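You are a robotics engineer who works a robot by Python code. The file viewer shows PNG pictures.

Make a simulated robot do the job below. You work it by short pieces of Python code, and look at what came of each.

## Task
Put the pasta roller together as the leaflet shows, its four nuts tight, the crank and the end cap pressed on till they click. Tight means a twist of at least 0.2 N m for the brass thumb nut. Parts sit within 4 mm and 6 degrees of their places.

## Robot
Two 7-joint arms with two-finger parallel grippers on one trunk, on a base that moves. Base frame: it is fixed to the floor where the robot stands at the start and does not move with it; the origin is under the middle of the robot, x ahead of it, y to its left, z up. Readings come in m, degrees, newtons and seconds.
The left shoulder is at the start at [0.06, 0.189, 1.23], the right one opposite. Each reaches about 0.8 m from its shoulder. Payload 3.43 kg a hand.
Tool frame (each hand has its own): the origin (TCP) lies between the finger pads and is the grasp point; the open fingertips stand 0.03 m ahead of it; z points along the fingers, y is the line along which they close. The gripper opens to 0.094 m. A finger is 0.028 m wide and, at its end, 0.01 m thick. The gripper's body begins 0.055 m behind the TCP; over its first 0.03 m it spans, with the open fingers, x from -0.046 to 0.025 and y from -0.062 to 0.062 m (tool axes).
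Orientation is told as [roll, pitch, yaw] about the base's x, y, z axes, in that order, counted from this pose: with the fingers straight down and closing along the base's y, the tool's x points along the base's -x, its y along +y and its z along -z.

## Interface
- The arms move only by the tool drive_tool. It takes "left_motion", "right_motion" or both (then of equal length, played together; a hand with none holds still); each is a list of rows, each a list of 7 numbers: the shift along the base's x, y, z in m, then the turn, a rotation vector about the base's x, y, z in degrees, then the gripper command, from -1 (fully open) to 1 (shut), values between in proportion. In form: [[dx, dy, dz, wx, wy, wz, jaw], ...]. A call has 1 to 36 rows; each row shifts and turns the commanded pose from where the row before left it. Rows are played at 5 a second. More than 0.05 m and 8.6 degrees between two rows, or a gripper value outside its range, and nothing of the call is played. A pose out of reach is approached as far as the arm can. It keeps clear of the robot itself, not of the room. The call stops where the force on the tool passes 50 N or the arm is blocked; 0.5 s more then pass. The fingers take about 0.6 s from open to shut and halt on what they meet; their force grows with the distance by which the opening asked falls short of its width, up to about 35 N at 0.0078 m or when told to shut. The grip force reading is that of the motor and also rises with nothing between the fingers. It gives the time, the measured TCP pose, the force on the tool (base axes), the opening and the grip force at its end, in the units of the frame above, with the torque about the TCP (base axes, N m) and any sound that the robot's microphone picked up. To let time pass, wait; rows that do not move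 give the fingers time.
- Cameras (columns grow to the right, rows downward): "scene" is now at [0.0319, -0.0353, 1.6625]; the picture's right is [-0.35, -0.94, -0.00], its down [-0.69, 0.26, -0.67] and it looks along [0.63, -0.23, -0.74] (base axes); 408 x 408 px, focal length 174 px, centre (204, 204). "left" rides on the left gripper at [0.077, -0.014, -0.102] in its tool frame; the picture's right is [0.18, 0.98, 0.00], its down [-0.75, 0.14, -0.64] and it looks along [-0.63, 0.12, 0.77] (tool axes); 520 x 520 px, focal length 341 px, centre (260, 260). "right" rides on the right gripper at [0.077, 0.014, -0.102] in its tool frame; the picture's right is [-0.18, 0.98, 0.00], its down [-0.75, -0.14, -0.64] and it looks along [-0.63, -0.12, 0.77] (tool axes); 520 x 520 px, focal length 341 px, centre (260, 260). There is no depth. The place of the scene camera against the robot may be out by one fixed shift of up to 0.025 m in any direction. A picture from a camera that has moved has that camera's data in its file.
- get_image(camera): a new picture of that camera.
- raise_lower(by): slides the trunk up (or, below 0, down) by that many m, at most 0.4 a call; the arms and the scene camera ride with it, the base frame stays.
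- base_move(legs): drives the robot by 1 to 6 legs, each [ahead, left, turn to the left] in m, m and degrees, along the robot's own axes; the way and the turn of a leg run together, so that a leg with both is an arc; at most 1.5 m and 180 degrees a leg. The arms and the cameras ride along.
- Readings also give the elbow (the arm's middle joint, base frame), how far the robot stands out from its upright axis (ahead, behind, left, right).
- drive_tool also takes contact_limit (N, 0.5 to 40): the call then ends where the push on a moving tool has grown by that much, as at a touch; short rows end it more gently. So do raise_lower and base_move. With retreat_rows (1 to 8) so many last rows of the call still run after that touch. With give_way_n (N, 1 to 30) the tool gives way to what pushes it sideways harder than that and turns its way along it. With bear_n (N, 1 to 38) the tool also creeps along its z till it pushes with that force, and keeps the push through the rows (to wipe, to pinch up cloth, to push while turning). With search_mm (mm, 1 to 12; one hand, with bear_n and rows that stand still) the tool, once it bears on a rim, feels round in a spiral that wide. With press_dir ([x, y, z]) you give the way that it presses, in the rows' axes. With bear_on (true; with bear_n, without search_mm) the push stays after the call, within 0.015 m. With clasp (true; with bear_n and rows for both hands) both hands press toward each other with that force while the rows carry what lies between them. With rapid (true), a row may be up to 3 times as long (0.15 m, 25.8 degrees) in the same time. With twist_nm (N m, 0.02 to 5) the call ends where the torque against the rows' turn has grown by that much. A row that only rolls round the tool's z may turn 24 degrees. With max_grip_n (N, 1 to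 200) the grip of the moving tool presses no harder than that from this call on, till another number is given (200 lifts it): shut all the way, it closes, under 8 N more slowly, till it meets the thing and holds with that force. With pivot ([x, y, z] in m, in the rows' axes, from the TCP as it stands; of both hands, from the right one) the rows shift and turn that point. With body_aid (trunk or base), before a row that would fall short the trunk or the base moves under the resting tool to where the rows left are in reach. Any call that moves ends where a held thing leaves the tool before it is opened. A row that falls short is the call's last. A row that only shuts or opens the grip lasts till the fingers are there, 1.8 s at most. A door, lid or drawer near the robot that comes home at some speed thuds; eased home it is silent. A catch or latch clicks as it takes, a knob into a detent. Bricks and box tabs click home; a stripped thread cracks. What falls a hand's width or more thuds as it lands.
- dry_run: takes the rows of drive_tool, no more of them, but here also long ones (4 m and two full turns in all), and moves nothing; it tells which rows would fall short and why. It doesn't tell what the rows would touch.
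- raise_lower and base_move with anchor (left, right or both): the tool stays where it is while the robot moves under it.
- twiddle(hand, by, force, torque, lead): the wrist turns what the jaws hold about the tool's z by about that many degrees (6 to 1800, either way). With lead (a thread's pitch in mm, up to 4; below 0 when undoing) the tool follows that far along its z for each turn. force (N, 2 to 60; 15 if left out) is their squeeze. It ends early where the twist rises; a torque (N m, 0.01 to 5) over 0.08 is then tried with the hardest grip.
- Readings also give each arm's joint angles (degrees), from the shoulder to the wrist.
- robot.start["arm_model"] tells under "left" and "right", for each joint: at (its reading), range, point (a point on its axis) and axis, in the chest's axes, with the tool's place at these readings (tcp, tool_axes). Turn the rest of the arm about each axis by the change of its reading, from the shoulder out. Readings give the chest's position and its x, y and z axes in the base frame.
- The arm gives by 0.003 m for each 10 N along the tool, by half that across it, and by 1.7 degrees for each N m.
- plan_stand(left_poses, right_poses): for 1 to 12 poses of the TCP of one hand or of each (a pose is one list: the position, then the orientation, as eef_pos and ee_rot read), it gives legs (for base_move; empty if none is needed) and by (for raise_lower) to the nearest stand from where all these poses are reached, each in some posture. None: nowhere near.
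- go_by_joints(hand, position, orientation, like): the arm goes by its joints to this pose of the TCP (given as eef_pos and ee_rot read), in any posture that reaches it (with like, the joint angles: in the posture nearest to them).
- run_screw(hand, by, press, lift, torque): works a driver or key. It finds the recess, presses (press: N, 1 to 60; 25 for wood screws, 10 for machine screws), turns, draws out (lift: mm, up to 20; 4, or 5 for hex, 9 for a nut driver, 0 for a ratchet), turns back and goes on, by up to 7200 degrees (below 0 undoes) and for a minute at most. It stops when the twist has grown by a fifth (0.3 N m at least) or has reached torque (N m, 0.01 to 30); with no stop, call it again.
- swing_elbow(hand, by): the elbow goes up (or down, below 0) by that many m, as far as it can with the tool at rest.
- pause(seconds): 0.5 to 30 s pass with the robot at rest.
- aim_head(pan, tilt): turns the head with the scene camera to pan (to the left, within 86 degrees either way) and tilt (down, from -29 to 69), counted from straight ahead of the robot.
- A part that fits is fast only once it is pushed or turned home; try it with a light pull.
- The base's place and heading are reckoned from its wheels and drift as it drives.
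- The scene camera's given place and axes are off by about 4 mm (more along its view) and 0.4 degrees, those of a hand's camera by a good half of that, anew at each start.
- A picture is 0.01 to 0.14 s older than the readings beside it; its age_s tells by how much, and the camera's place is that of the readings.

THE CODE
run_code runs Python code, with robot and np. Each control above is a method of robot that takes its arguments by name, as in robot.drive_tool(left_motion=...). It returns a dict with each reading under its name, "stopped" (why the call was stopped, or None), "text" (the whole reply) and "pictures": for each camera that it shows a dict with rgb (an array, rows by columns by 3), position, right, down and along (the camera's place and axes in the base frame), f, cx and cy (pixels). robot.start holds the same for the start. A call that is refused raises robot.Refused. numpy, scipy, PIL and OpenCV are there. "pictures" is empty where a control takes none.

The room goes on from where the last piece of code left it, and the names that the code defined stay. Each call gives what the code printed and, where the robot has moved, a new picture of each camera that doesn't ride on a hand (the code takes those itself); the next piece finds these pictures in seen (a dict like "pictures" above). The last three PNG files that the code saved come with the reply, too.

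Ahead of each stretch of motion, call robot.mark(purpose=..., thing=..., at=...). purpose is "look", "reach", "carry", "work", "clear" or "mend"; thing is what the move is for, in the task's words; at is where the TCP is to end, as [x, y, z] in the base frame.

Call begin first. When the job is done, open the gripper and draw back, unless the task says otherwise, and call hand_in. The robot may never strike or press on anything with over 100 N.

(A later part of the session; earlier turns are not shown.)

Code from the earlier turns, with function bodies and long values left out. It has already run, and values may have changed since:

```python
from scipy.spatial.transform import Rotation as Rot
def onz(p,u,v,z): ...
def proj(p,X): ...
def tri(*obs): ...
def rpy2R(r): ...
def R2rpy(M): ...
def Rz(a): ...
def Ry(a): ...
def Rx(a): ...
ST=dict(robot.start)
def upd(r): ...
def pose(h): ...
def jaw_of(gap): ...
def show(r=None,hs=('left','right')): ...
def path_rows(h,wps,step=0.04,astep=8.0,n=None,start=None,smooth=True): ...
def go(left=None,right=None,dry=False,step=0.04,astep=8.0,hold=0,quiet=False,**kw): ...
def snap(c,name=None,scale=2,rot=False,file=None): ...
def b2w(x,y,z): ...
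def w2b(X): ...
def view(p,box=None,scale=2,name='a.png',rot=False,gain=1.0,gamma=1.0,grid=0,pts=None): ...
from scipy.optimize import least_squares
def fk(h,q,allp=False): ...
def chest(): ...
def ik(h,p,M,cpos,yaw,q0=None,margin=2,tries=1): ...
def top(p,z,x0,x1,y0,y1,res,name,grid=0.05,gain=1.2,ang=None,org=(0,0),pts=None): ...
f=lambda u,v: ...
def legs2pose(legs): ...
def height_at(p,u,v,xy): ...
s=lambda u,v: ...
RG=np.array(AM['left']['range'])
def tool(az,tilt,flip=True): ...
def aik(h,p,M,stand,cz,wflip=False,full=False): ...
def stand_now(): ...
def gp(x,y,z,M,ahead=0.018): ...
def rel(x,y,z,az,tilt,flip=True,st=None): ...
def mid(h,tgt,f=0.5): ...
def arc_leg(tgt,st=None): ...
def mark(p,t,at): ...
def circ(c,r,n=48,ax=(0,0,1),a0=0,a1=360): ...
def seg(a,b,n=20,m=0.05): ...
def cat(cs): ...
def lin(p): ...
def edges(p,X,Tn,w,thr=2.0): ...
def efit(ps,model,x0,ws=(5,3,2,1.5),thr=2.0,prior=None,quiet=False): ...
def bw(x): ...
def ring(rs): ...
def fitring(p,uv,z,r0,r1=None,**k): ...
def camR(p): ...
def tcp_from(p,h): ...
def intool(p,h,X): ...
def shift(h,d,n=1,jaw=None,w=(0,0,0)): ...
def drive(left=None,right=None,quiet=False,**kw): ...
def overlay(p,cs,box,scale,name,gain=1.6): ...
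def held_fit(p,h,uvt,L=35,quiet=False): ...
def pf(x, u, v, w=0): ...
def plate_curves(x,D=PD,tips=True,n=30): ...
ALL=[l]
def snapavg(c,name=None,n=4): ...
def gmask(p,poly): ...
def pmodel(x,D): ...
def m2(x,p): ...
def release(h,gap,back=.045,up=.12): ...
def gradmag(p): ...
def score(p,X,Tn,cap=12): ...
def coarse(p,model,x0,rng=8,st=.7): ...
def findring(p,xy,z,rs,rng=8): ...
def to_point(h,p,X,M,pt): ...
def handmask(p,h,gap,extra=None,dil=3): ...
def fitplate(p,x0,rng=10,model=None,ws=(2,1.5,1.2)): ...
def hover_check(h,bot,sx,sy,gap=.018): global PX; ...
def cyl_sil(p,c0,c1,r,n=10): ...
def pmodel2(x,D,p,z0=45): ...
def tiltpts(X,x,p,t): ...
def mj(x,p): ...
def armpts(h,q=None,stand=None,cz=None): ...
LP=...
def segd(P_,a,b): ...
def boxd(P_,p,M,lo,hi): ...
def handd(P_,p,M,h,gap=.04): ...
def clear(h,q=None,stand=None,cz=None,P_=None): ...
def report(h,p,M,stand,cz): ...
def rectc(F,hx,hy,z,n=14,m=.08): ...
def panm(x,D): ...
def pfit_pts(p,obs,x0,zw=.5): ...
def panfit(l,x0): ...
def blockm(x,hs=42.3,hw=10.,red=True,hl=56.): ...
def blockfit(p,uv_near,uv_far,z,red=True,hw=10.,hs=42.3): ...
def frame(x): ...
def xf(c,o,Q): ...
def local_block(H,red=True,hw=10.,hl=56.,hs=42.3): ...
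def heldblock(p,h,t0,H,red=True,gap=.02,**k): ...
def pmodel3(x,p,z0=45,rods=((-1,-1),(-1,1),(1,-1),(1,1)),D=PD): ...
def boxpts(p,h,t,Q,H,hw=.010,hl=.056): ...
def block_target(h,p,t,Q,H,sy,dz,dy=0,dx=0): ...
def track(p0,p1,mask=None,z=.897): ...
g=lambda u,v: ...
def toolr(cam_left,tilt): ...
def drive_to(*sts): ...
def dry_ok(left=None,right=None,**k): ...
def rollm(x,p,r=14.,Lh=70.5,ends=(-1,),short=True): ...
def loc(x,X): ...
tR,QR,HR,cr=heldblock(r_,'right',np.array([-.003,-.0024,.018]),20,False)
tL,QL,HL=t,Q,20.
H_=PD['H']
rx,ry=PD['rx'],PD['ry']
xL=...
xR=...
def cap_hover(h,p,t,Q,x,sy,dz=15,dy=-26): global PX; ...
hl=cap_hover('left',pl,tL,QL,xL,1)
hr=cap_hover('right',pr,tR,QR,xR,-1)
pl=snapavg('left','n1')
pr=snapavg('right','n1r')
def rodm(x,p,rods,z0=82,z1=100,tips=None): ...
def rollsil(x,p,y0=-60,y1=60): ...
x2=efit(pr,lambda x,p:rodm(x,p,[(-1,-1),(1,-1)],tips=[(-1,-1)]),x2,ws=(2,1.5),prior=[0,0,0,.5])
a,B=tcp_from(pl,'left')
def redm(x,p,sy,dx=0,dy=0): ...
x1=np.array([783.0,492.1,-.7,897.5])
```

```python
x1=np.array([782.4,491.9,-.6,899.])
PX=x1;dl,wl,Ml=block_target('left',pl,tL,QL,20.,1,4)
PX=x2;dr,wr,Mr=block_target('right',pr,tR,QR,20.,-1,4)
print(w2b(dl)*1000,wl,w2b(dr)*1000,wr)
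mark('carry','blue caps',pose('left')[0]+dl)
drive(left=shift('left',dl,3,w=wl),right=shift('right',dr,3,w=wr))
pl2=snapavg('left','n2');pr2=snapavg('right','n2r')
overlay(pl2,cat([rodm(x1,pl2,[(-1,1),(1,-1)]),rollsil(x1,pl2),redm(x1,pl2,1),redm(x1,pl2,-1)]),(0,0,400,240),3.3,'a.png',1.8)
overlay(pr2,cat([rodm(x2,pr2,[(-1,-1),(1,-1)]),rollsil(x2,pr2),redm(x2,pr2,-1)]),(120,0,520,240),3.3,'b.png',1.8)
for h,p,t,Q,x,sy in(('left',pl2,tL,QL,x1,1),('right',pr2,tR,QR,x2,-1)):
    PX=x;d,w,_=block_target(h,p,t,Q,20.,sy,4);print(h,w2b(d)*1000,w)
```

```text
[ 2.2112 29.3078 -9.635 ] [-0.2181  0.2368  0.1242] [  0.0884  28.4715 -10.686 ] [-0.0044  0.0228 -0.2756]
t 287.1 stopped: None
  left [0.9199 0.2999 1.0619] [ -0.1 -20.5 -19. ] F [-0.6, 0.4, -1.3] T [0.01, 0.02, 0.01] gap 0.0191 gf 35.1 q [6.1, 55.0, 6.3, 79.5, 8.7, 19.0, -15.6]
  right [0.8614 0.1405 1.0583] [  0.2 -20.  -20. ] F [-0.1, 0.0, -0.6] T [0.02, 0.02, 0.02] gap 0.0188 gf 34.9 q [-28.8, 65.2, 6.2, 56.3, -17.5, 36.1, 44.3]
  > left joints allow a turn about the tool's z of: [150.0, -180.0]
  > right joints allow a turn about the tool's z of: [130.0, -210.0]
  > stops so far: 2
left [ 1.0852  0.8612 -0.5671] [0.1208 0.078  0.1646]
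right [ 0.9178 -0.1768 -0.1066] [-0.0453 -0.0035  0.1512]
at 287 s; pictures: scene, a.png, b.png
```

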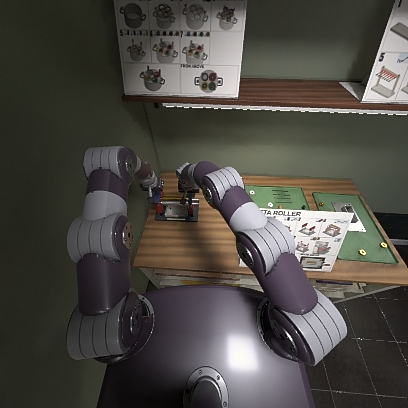

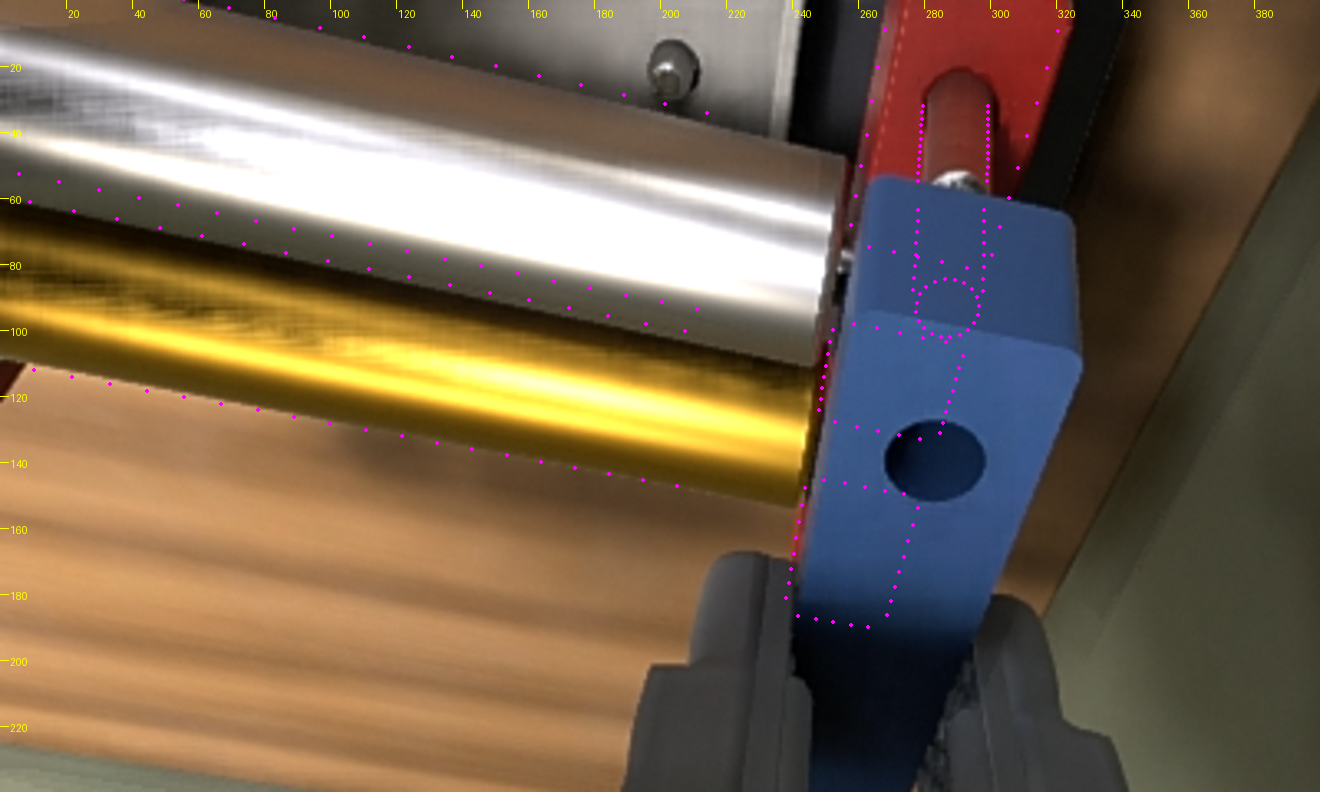

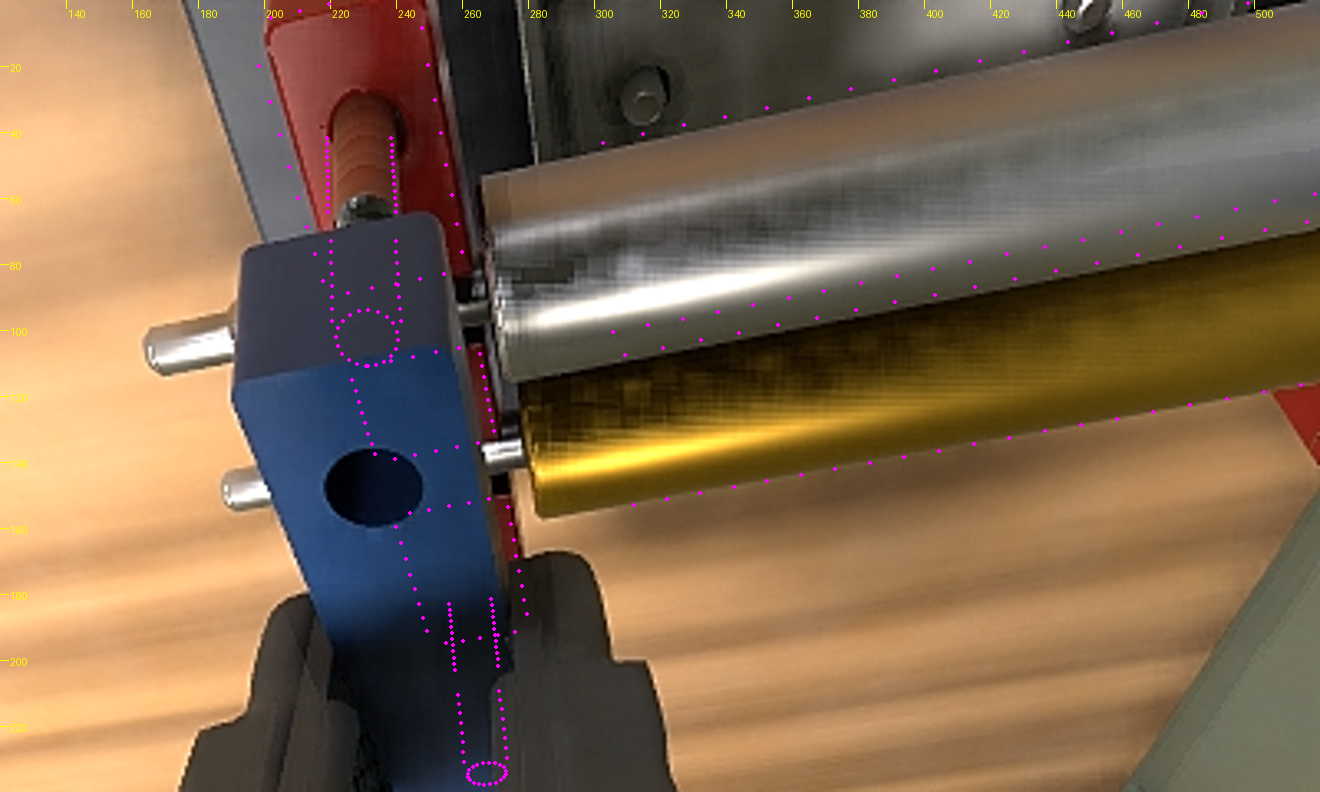

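```python
mark('carry','blue cap',pose('left')[0]+[0,0,-.047])
z0=pose('left')[0][2]
r=drive(left=shift('left',b2w(.0007,.0013,-.002),1)+shift('left',[0,0,-.008],3)+shift('left',[0,0,-.040],8),contact_limit=6)
print((pose('left')[0][2]-z0)*1000)
pl3=snapavg('left','n3');view(pl3,(100,0,420,300),3,'a.png',gain=1.7)
```

```text
t 289.5 stopped: stopped in row 9 (left hand): the force on the tool changed by as much as was asked; the commanded pose now lies on the row's line, as far along as the tool got
  left [0.9223 0.3012 1.036 ] [ -0.4 -20.3 -19. ] F [-1.9, -1.6, 1.3] T [-0.07, -0.01, -0.12] gap 0.0191 gf 34.8 q [6.4, 58.9, 6.9, 76.3, 10.3, 17.9, -17.4]
  > left joints allow a turn about the tool's z of: [150.0, -190.0]
  > stops so far: 2
  > stopped in row 9 (left hand): the force on the tool changed by as much as was asked; the commanded pose now lies on the row's line, as far along as the tool got
-25.900000000000034
at 289 s; pictures: scene, a.png
```

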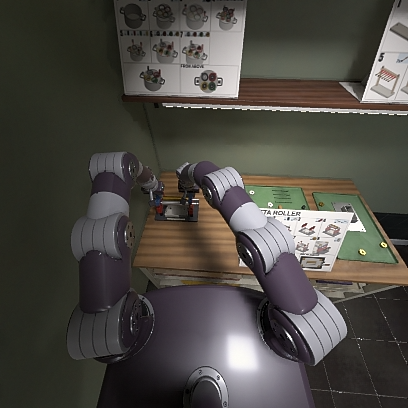

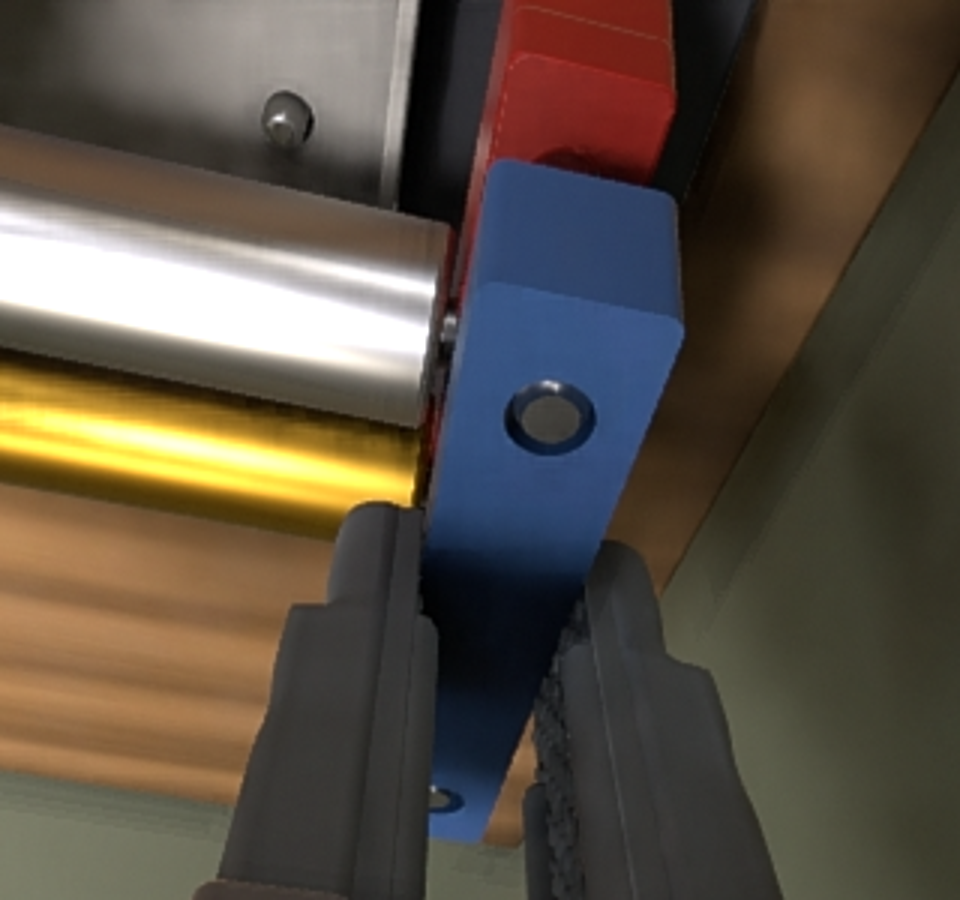

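```python
r=drive(left=shift('left',[-.0006,-.0005,.0003],1,w=[0,0,-.6])+shift('left',[0,0,-.025],5),contact_limit=7)
print((pose('left')[0][2]-z0)*1000)
pl3=snapavg('left','n3');view(pl3,(100,0,420,300),3,'a.png',gain=1.7)
```

```text
t 291.4 stopped: stopped in row 6 (left hand): the force on the tool changed by as much as was asked; the commanded pose now lies on the row's line, as far along as the tool got
  left [0.921  0.3004 1.0166] [ -0.4 -20.3 -19.4] F [2.5, -1.8, -1.3] T [0.06, -0.03, 0.02] gap 0.0191 gf 35.3 q [6.4, 60.8, 7.9, 75.3, 12.0, 16.2, -19.6]
  > left joints allow a turn about the tool's z of: [150.0, -190.0]
  > stops so far: 2
  > stopped in row 6 (left hand): the force on the tool changed by as much as was asked; the commanded pose now lies on the row's line, as far along as the tool got
-45.30000000000012
at 291 s; pictures: scene, a.png
```

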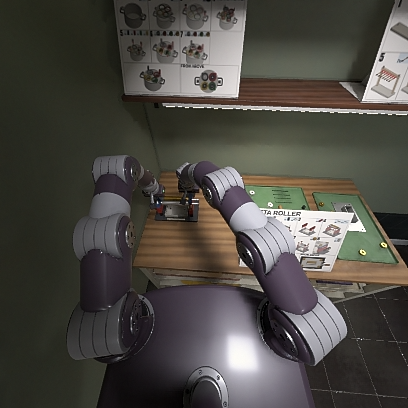

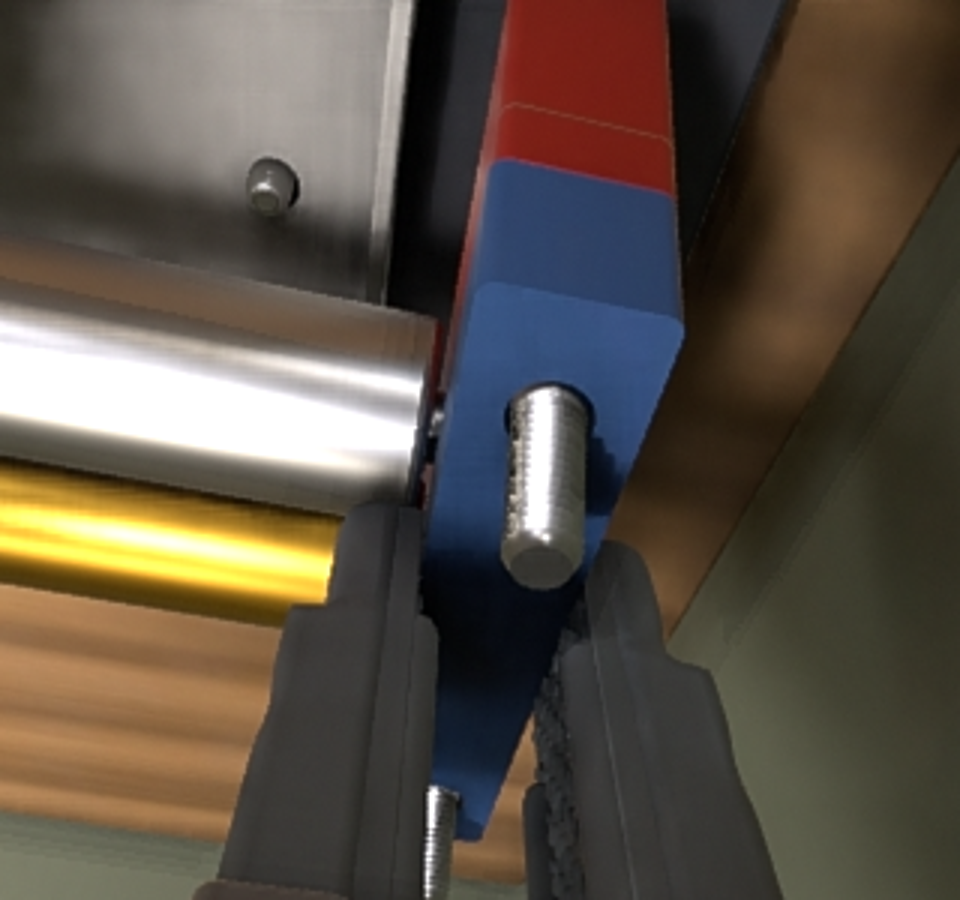

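```python
mark('carry','blue cap',pose('right')[0]+[0,0,-.047])
z0=pose('right')[0][2]
r=drive(right=shift('right',b2w(.0005,.0003,-.002),1)+shift('right',[0,0,-.008],3)+shift('right',[0,0,-.040],8),contact_limit=6)
print((pose('right')[0][2]-z0)*1000)
pr3=snapavg('right','n3r');view(pr3,(100,0,420,300),3,'a.png',gain=1.7)
```

```text
t 294.5 stopped: stopped in row 12 (right hand): the force on the tool changed by as much as was asked; the commanded pose now lies on the row's line, as far along as the tool got
  right [0.8634 0.1414 1.0165] [  0.2 -20.  -20. ] F [-0.4, 0.0, -1.2] T [-0.03, -0.01, -0.02] gap 0.0188 gf 34.8 q [-28.8, 70.8, 6.8, 52.5, -18.7, 33.7, 45.7]
  > right joints allow a turn about the tool's z of: [130.0, -210.0]
  > stops so far: 2
  > stopped in row 12 (right hand): the force on the tool changed by as much as was asked; the commanded pose now lies on the row's line, as far along as the tool got
-41.700000000000074
at 294 s; pictures: scene, a.png
```

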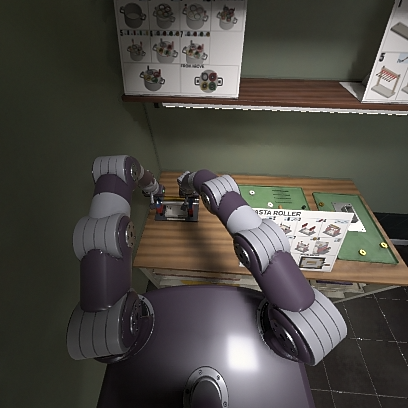

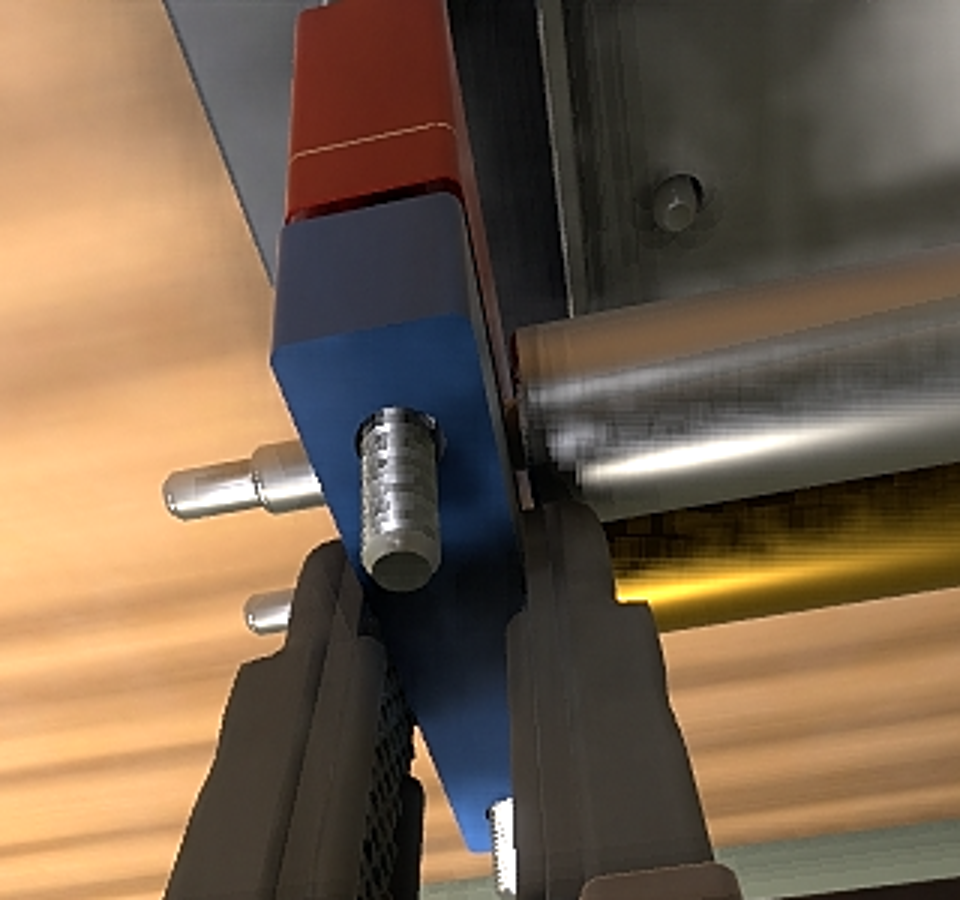

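```python
print(ST['stands out'],ST['trunk travel left (down, up)']);print(RG)
PX=np.array([782.3,491.7,-1.0,897.5])
def vreach(cz,z,h='left'):
    best=0
    for r in np.arange(.40,.62,.002):
        m,q=aik(h,b2w(.0592+r,.189,z),tool(0,0,False),(0,0,0),cz)
        if m>1: best=r
    return best
for cz in(1.25,1.30,1.33,1.36,1.39,1.42): print(cz,[round(vreach(cz,z),3) for z in(1.03,1.055,.92)])
print(LP.min(0),LP.max(0),len(LP))
```

```text
[0.642, 0.264, 0.291, 0.276] [-0.879, 0.111]
[[-129.  129.]
 [ -18.  155.]
 [ -26.   95.]
 [   2.  147.]
 [-164.  164.]
 [-115.   55.]
 [-172.  172.]]
1.25 [np.float64(0.534), np.float64(0.522), np.float64(0.558)]
1.3 [np.float64(0.55), np.float64(0.542), np.float64(0.554)]
1.33 [np.float64(0.554), np.float64(0.55), np.float64(0.55)]
1.36 [np.float64(0.558), np.float64(0.556), np.float64(0.542)]
1.39 [np.float64(0.556), np.float64(0.558), np.float64(0.53)]
1.42 [np.float64(0.554), np.float64(0.556), np.float64(0.514)]
[ 0.3604 -0.4471  0.886 ] [0.6529 0.0032 1.143 ] 864
at 294 s; pictures: none, as the robot has not moved
```

```python
pa=ALL[60];pb=ALL[66];pc=ALL[65]
view(pa,(60,10,240,220),5,'a.png',gain=1.2,grid=10);view(pb,(300,20,480,220),5,'b.png',gain=1.2,grid=10);view(pc,(0,0,240,320),3.5,'c.png',gain=1.4,grid=20)
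```

```text
at 294 s; pictures: a.png, b.png, c.png
```

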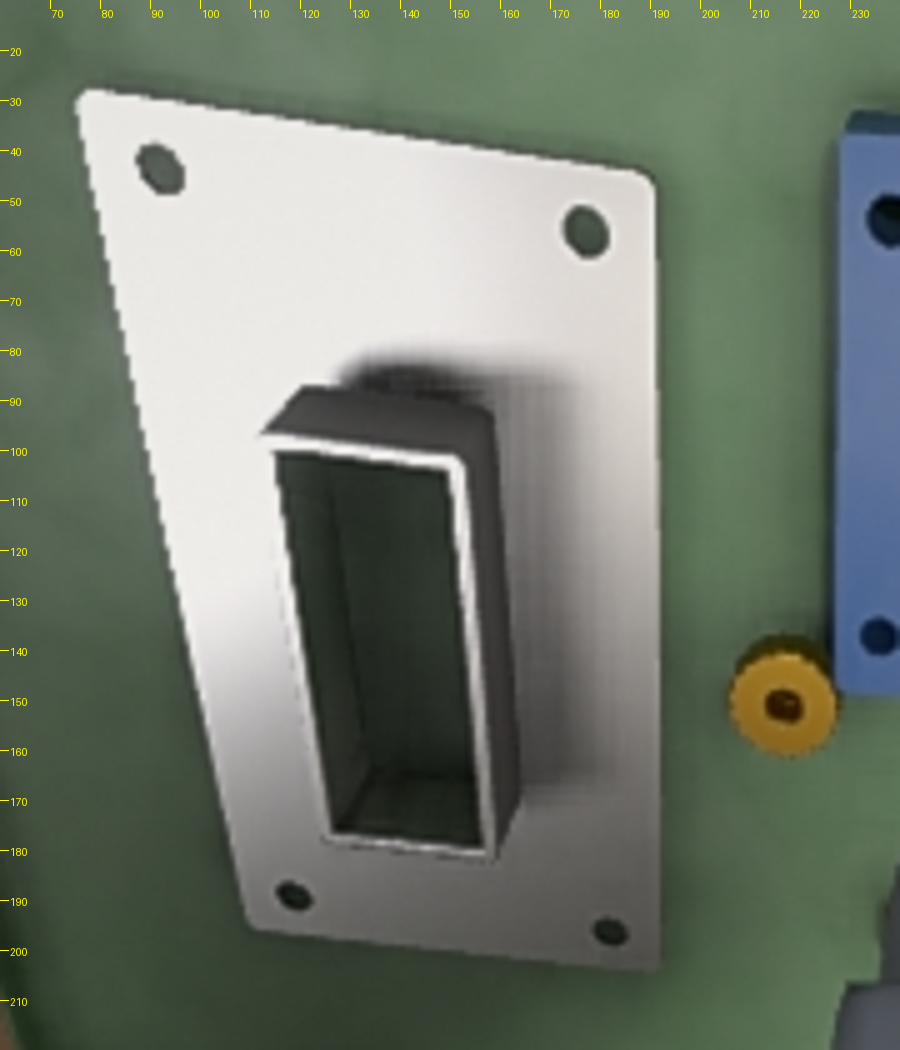

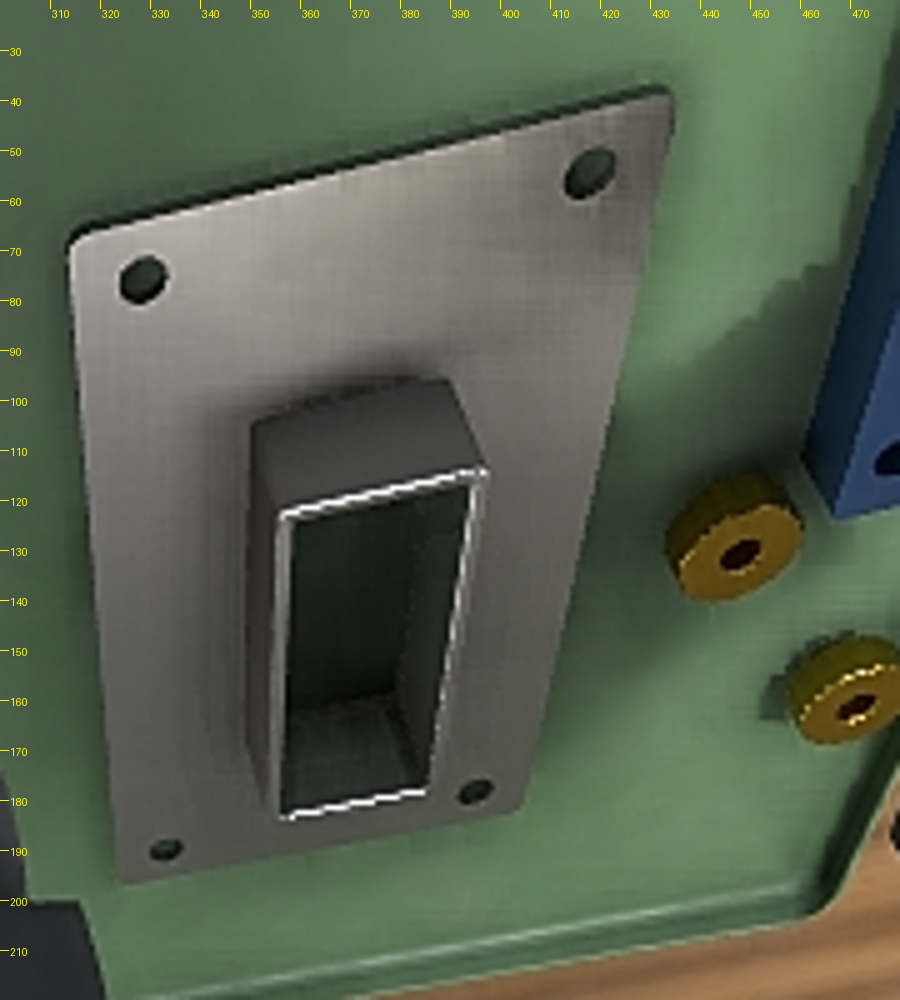

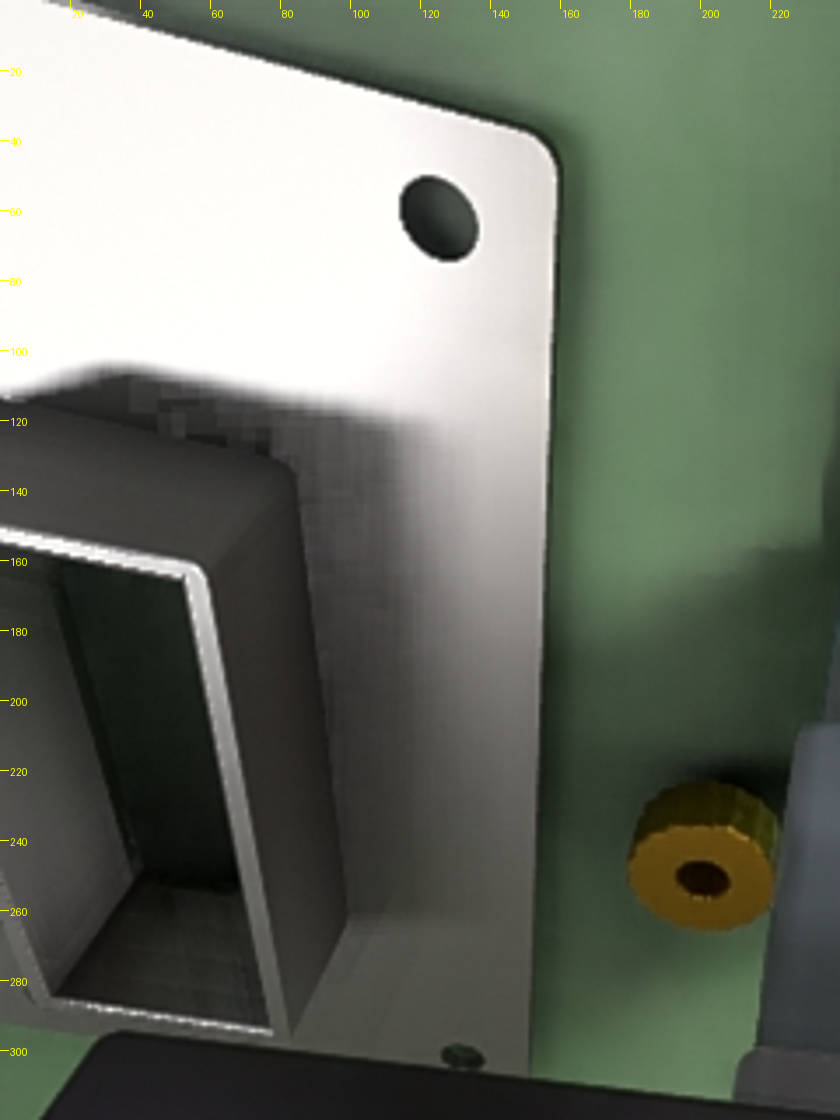

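```python
xa=pfit_pts(pa,[((-ry,-rx,0),(92,43.7)),((-ry,rx,0),(177.2,56.2)),((ry,-rx,0),(118.9,189)),((ry,rx,0),(182,196.2))],[780,-470,0,891],zw=.01)
xb=pfit_pts(pb,[((-ry,-rx,0),(328.5,75.7)),((-ry,rx,0),(418,54.5)),((ry,-rx,0),(333.2,190)),((ry,rx,0),(395,178.2))],[780,-470,0,891],zw=.01)
def rectF(F,hx,hy,z,n=12,m=.1,sides=(0,1,2,3)):
    c=[(-hx,-hy),(-hx,hy),(hx,hy),(hx,-hy)];return [seg(F(*c[i],z),F(*c[(i+1)%4],z),n,m) for i in sides]
# funnel corners
def fr(v):
    fx,fy,fh,w=v;r=[]
    for p,x,obs in((pa,xa,[((-fx,-fy,fh),(112,96.5)),((-fx,fy,fh),(153,101)),((fx,fy,fh),(159,182)),((-fx,-fy,0),(120.5,86.8)),((fx,fy,0),(164,169.5)),((-fx+w,-fy+w,fh),(115,100)),((-fx+w,fy-w,fh),(149.5,103.5)),((fx-w,-fy+w,fh),(126.3,176.3)),((fx-w,fy-w,fh),(156.8,180))]),
                   (pb,xb,[((-fx,fy,fh),(397.5,113)),((-fx,fy,0),(390,95.5)),((-fx,-fy,0),(350,104.8)),((-fx+w,-fy+w,fh),(358,123.5)),((fx-w,fy-w,fh),(385,177.5)),((fx-w,-fy+w,fh),(356,182.5))])):
        for X,uv in obs: r+=list(proj(p,pf(x,*X))-uv)
    return np.array(r)
s=least_squares(fr,[47,20,30,2.5]);print(s.x,s.fun.round(1))
def hopm(x,D):
    F=lambda u,v,w=0:pf(x,u,v,w)
    return cat([circ(F(a*ry,b*rx),D['rh']/1000,20) for a in(-1,1) for b in(-1,1)]+rectF(F,D['hx'],D['hy'],0)+rectF(F,D['fx']-D['w'],D['fy']-D['w'],D['fh']))
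HD=dict(rh=5.,hx=100.,hy=56.,fx=s.x[0],fy=s.x[1],fh=s.x[2],w=s.x[3])
v=efit(pa,lambda v,p:hopm(v[:4],dict(HD,rh=v[4],hx=v[5],hy=v[6])),np.r_[xa,5,100,56],ws=(3,2,1.5));HD.update(rh=v[4],hx=v[5],hy=v[6]);xa=v[:4];print(HD)
overlay(pa,hopm(xa,HD),(60,10,240,220),5,'a.png',1.2)
pc['mask']=np.zeros((520,520),bool)
n=efit(pc,lambda v,p:cat([circ(bw([v[0],v[1],v[2]]),v[3]/1000,40),circ(bw([v[0],v[1],v[2]]),v[4]/1000,20),circ(bw([v[0],v[1],886.5]),v[3]/1000,14,a0=30,a1=150)]),np.r_[w2b(onz(pc,200.5,250.5,.9))*1000,12.5,4.3],ws=(3,2,1.5))
overlay(pc,cat([circ(bw(n[:3]),n[3]/1000,40),circ(bw(n[:3]),n[4]/1000,20),circ(bw([n[0],n[1],886.5]),n[3]/1000,40)]),(165,210,240,280),12,'b.png',1.8)
```

```text
pts fit [ 769.69 -477.12   -3.47  887.04] res [ 0.2 -0.  -0.2 -0.1 -0.   0.1 -0.   0.1 -0. ]
   pts fit [ 770.24 -475.06   -3.93  884.16] res [ 0.1  0.1 -0.  -0.2 -0.1  0.  -0.   0.  -0.1]
[47.6467 20.5811 29.3443  2.6503] [-0.7 -0.5 -1.   0.6  0.  -0.4 -0.4 -0.1  0.1  0.1 -0.6 -0.9  0.2  0.3  0.4 -0.4 -0.2 -0.5 -0.1  0.2 -0.2 -0.1  0.3 -0.5  0.5  0.3  0.2 -0.5 -0.1
  0.2]
   fit [ 769.81 -476.98   -3.48  887.58    4.44   97.8    56.77] n 176 / 176 inl 176 med 0.13
{'rh': np.float64(4.435458359232228), 'hx': np.float64(97.79555400797364), 'hy': np.float64(56.77233030354574), 'fx': np.float64(47.646725819192284), 'fy': np.float64(20.581106438982772), 'fh': np.float64(29.34431685571065), 'w': np.float64(2.6503251581587124)}
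   fit [ 782.13 -387.73  900.87   12.79    4.41] n 69 / 74 inl 60 med 0.21
at 294 s; pictures: a.png, b.png
```

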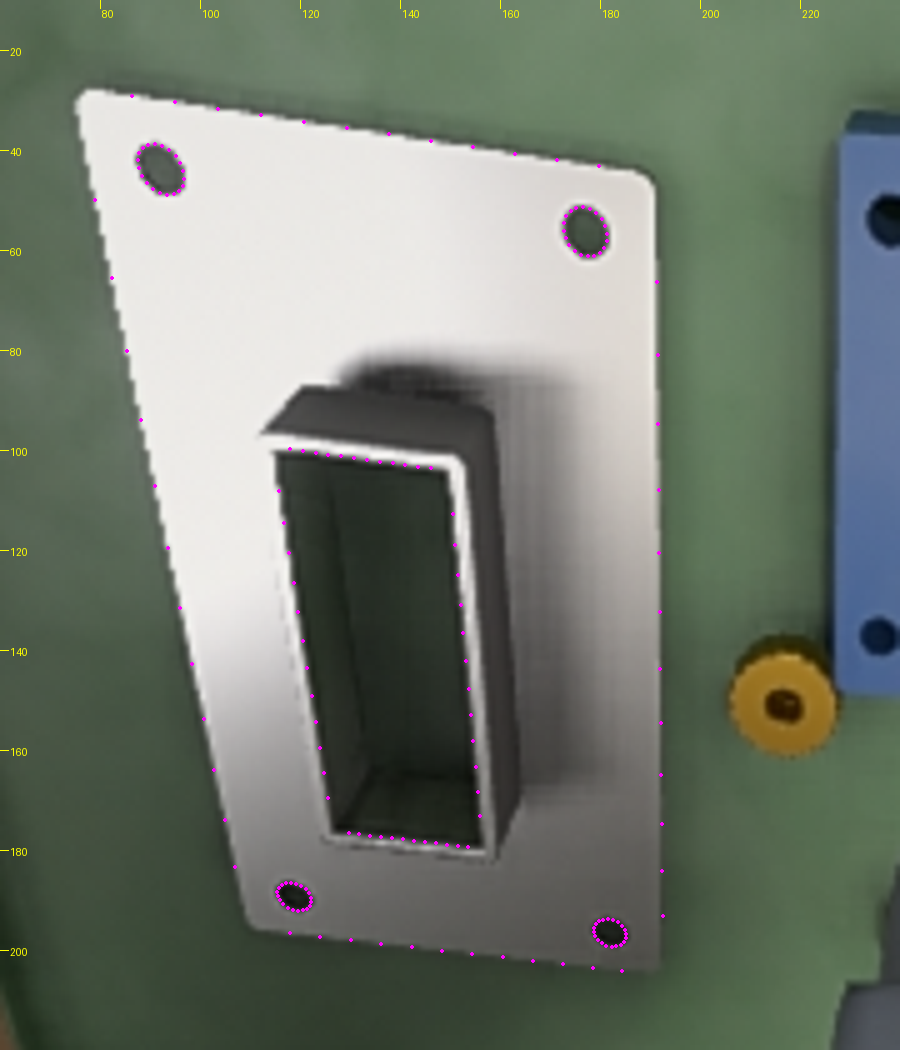

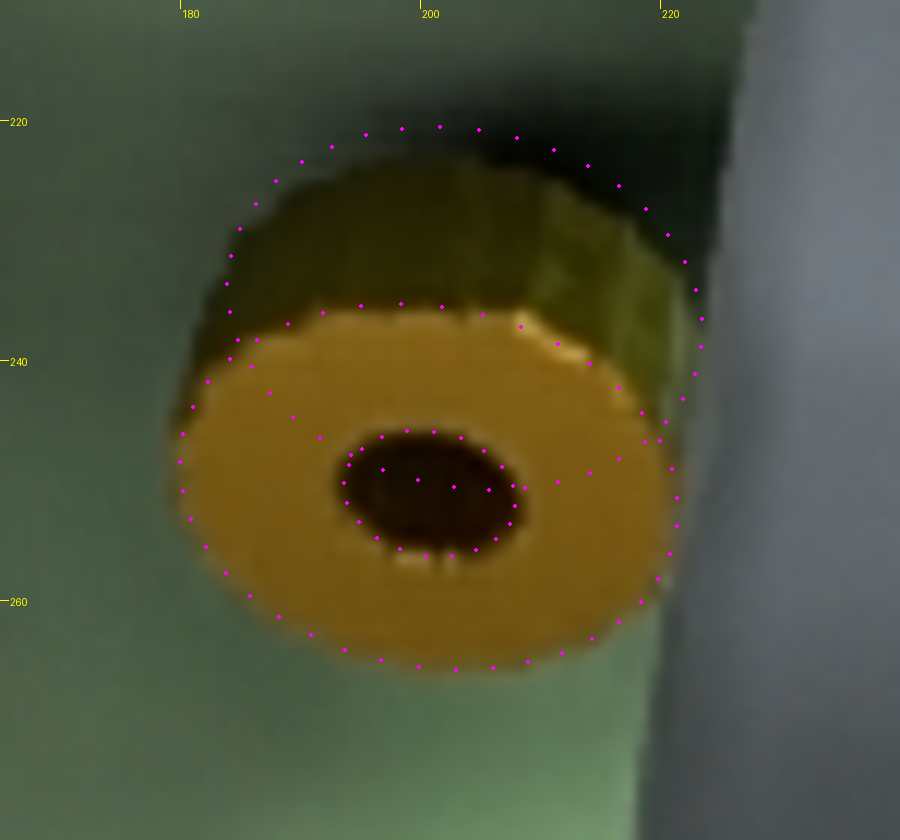

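```python
TL=rel(.42,.205,1.235,55,20,False);TR=rel(.36,-.16,1.235,0,25,False)
pL,pR=pose('left')[0],pose('right')[0];j=jaw_of(.030)
wl=[(pL+[0,0,.075],None,j),TL+(jaw_of(.064),)];wr=[(pR+[0,0,.075],None,j),TR+(j,)]
if dry_ok(left=wl,right=wr):
    mark('clear','blue caps',pL+[0,0,.075])
    drive(left=shift('left',[0,0,0],1,j),right=shift('right',[0,0,0],1,j),quiet=True)
    go(left=wl[:1],right=wr[:1],step=.03)
    pl=snapavg('left','o0');pr=snapavg('right','o0r');view(pl,(0,0,520,340),2,'a.png',gain=1.5);view(pr,(0,0,520,340),2,'b.png',gain=1.5)
```

```text
12 rows; every row is in reach
t 296.6 stopped: None
  left [0.9203 0.3015 1.0942] [ -0.4 -20.3 -19.6] F [-0.4, -0.1, 0.5] T [0.02, -0.06, 0.01] gap 0.03 gf 0.0 q [6.5, 51.2, 6.0, 79.8, 8.7, 23.1, -16.3]
  right [0.864  0.1435 1.0892] [  0.2 -20.2 -20.1] F [-0.4, 0.1, -0.3] T [0.0, 0.01, 0.0] gap 0.0306 gf 0.1 q [-28.9, 62.8, 5.3, 56.0, -16.2, 39.6, 42.7]
  > left joints allow a turn about the tool's z of: [150.0, -190.0]
  > right joints allow a turn about the tool's z of: [130.0, -210.0]
  > stops so far: 2
at 297 s; pictures: scene, a.png, b.png
```

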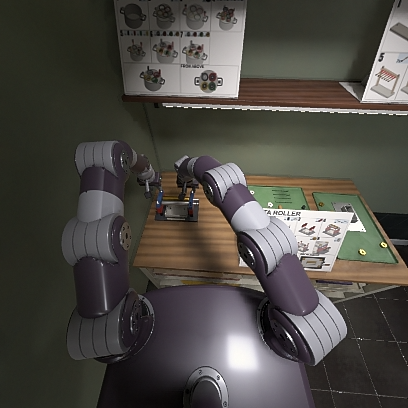

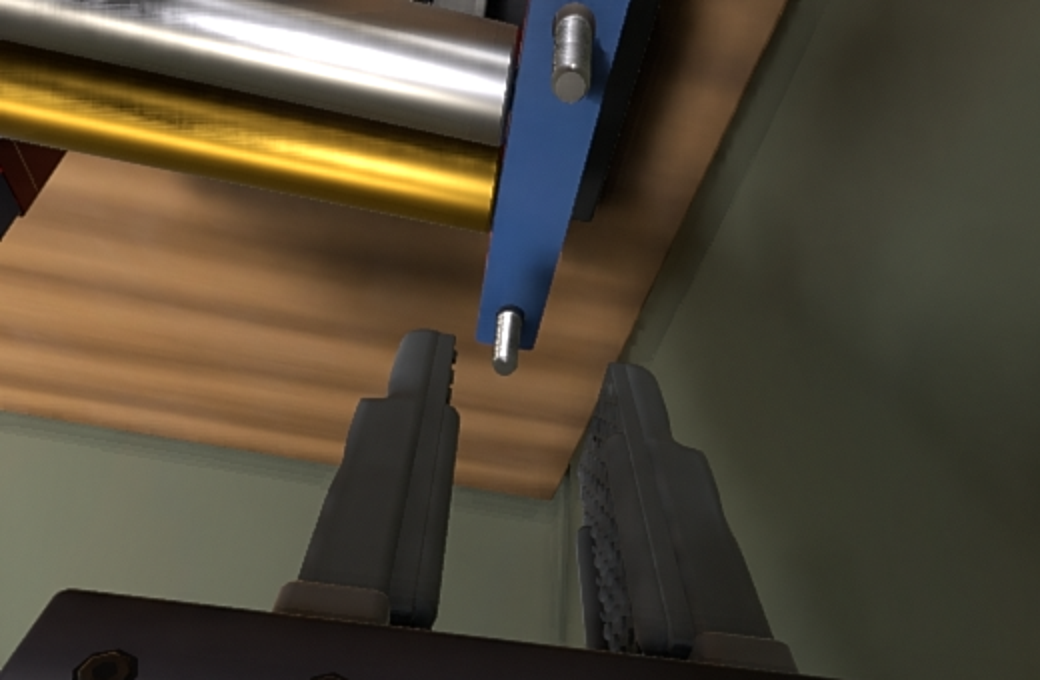

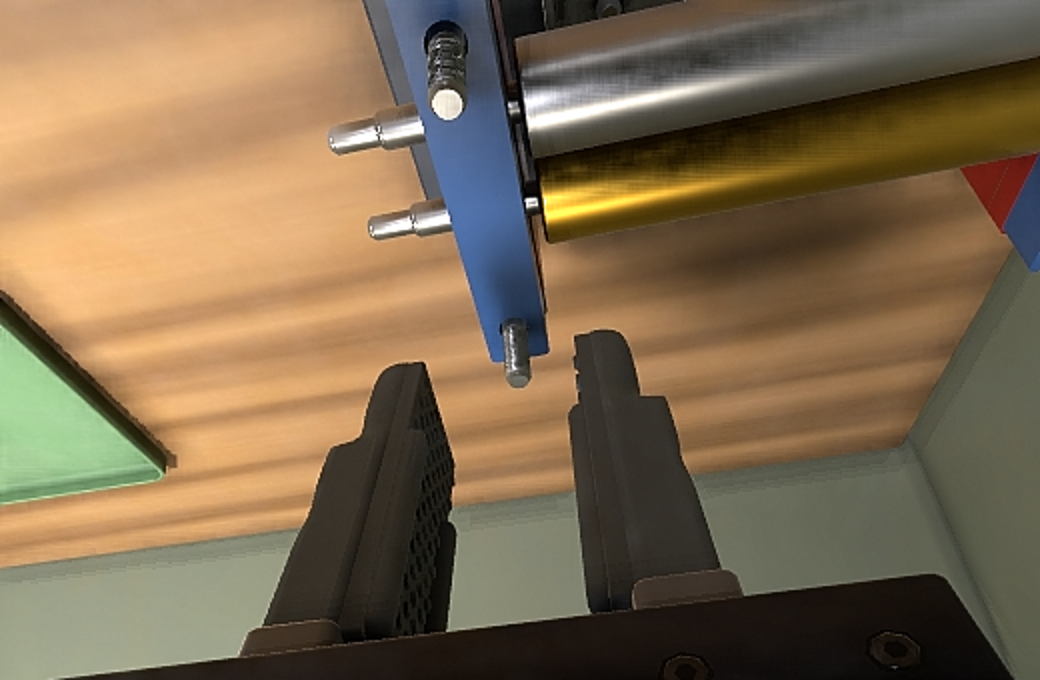

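```python
mark('clear','blue caps',TL[0])
go(left=wl[1:],right=wr[1:])
pl=snapavg('left','o1');pr=snapavg('right','o1r');view(pl,(0,0,520,340),2,'a.png',gain=1.5);view(pr,(300,0,520,200),5,'b.png',gain=1.6)
```

```text
t 299.8 stopped: None
  left [0.7239 0.3285 1.232 ] [  0.1 -20.3  37.9] F [-0.3, 0.4, 0.3] T [0.02, 0.03, 0.01] gap 0.0643 gf 0.1 q [-7.4, 6.9, 15.3, 114.5, -30.3, 37.7, 85.8]
  right [ 0.5587 -0.0068  1.2353] [  0.  -24.7 -17.4] F [0.5, 0.6, 0.2] T [0.02, 0.0, 0.04] gap 0.0306 gf 0.1 q [-7.4, -8.1, 13.9, 137.5, -14.2, 12.6, 20.6]
  > left joints allow a turn about the tool's z of: [260.0, -90.0]
  > right joints allow a turn about the tool's z of: [150.0, -200.0]
  > stops so far: 2
at 300 s; pictures: scene, a.png, b.png
```

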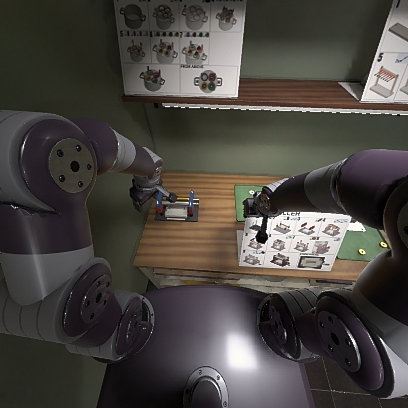

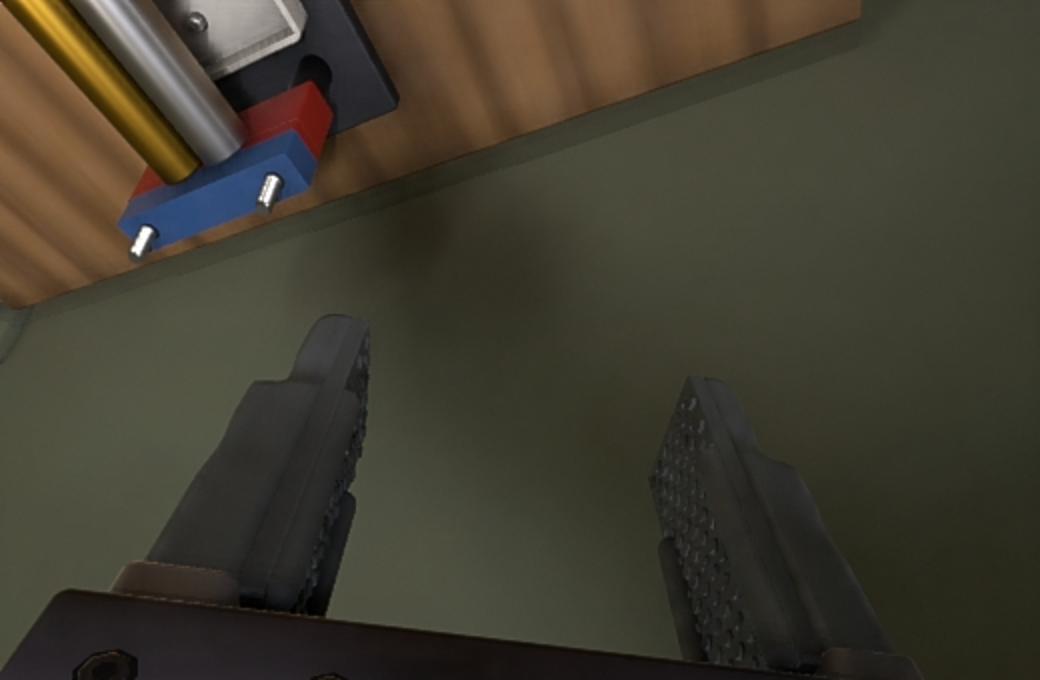

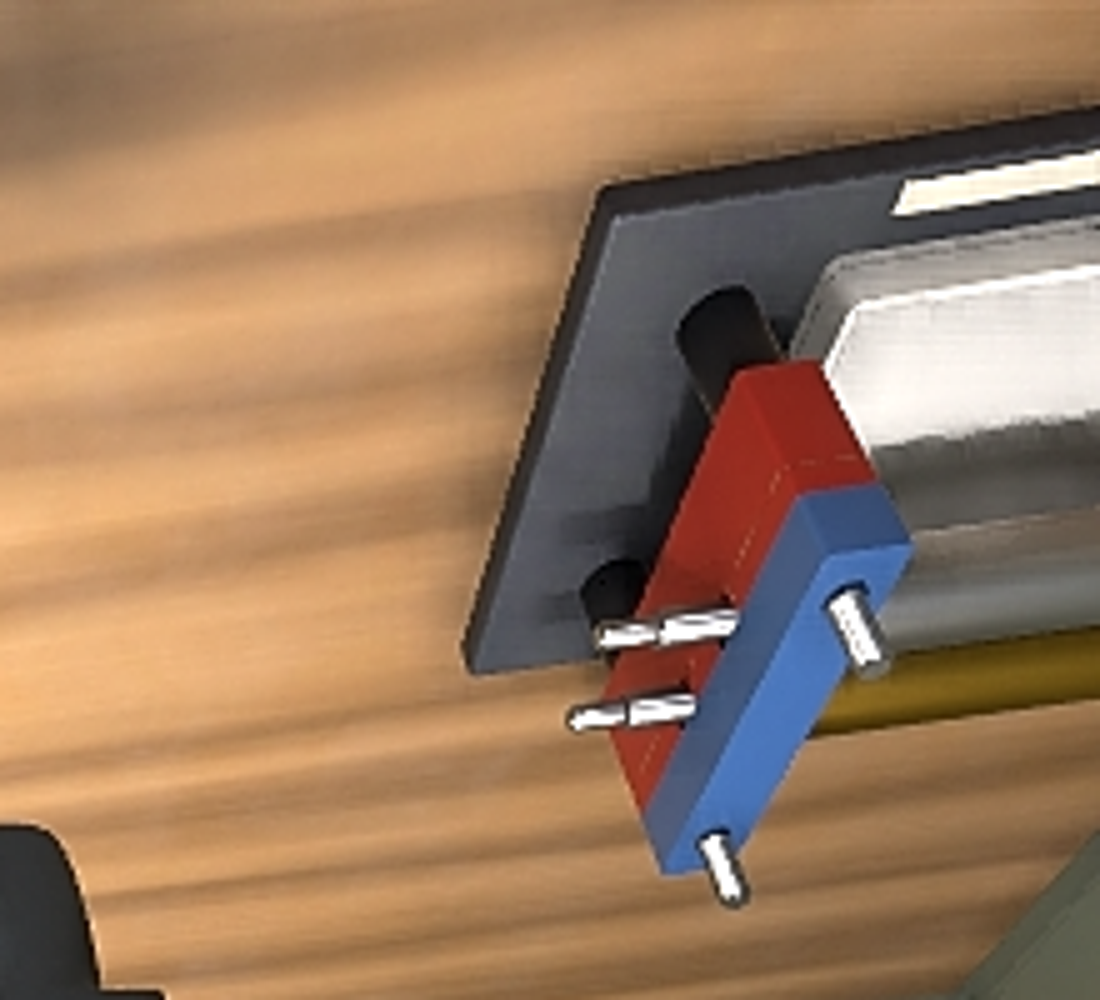

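```python
S1=(.170,-.14,-80)
report('left',b2w(.75,-.475,.925),tool(-3.5,0,False),S1,1.306)
report('left',b2w(.755,.465,1.06),tool(89,0,False),(.175,.28,-80),1.306)
report('left',b2w(.78,-.14,1.09),tool(30,0,False),S1,1.306)
def arcpts(sts):
    cur=stand_now();out=[]
    for s in sts:
        l=arc_leg(s,cur)
        for f_ in np.linspace(.2,1,5):
            th=np.radians(l[2]*f_);V=np.array([[np.sin(th),-(1-np.cos(th))],[1-np.cos(th),np.sin(th)]])/th if abs(th)>1e-6 else np.eye(2)
            d=Rz(cur[2])[:2,:2]@V@np.array(l[:2])*f_;out.append((cur[0]+d[0],cur[1]+d[1],cur[2]+l[2]*f_))
        cur=s
    return np.round(out,3)
print(arcpts([(.095,.10,-48),S1]))
```

```text
left slope 37 .. 57 clear 0.089 .. 0.154 best (22.0, array([41., 76.,  4., 67., -0., 33., 35.])) {'fing': np.float64(0.251), 'body': np.float64(0.198), 'cam': np.float64(0.212)}
left slope 37 .. 59 clear 0.249 .. 0.237 best (20.2, array([109.,  39.,  24.,  83.,  -0.,  34.,  60.])) {'fing': np.float64(0.308), 'body': np.float64(0.287), 'cam': np.float64(0.239)}
left slope 37 .. 59 clear 0.133 .. 0.133 best (24.0, array([ 84.,  43.,   3., 103.,  -0.,  31.,  26.])) {'fing': np.float64(0.126), 'body': np.float64(0.102), 'cam': np.float64(0.081)}
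[[  0.168   0.277  -8.56 ]
 [  0.161   0.229 -18.42 ]
 [  0.147   0.182 -28.28 ]
 [  0.124   0.139 -38.14 ]
 [  0.095   0.1   -48.   ]
 [  0.121   0.056 -54.4  ]
 [  0.141   0.009 -60.8  ]
 [  0.156  -0.039 -67.2  ]
 [  0.166  -0.089 -73.6  ]
 [  0.17   -0.14  -80.   ]]
at 300 s; pictures: none, as the robot has not moved
```

```python
mark('reach','hopper plate',rel(.42,.205,1.235,55,20,False,S1)[0])
r=drive_to((.090,.11,-46),S1);show(r)
pl=snapavg('left','p0');view(pl,scale=2,name='a.png',gain=1.3,grid=20)
```

```text
base None [  0.1575  -0.1402 -81.3   ]
t 304.5 stopped: None
  left [ 0.2368 -0.6343  1.2319] [  0.1 -20.  -44.9] F [-1.6, -0.5, 0.4] T [0.01, 0.0, 0.0] gap 0.0643 gf 0.1 q [-7.3, 7.0, 15.2, 114.3, -29.9, 37.8, 85.4]
  right [-0.1124 -0.5128  1.2343] [   0.1  -25.  -100.2] F [0.1, -0.4, 0.5] T [0.02, 0.0, 0.01] gap 0.0306 gf 0.1 q [-7.4, -8.4, 14.2, 137.6, -15.1, 12.1, 21.5]
  > stops so far: 2
at 304 s; pictures: scene, a.png
```

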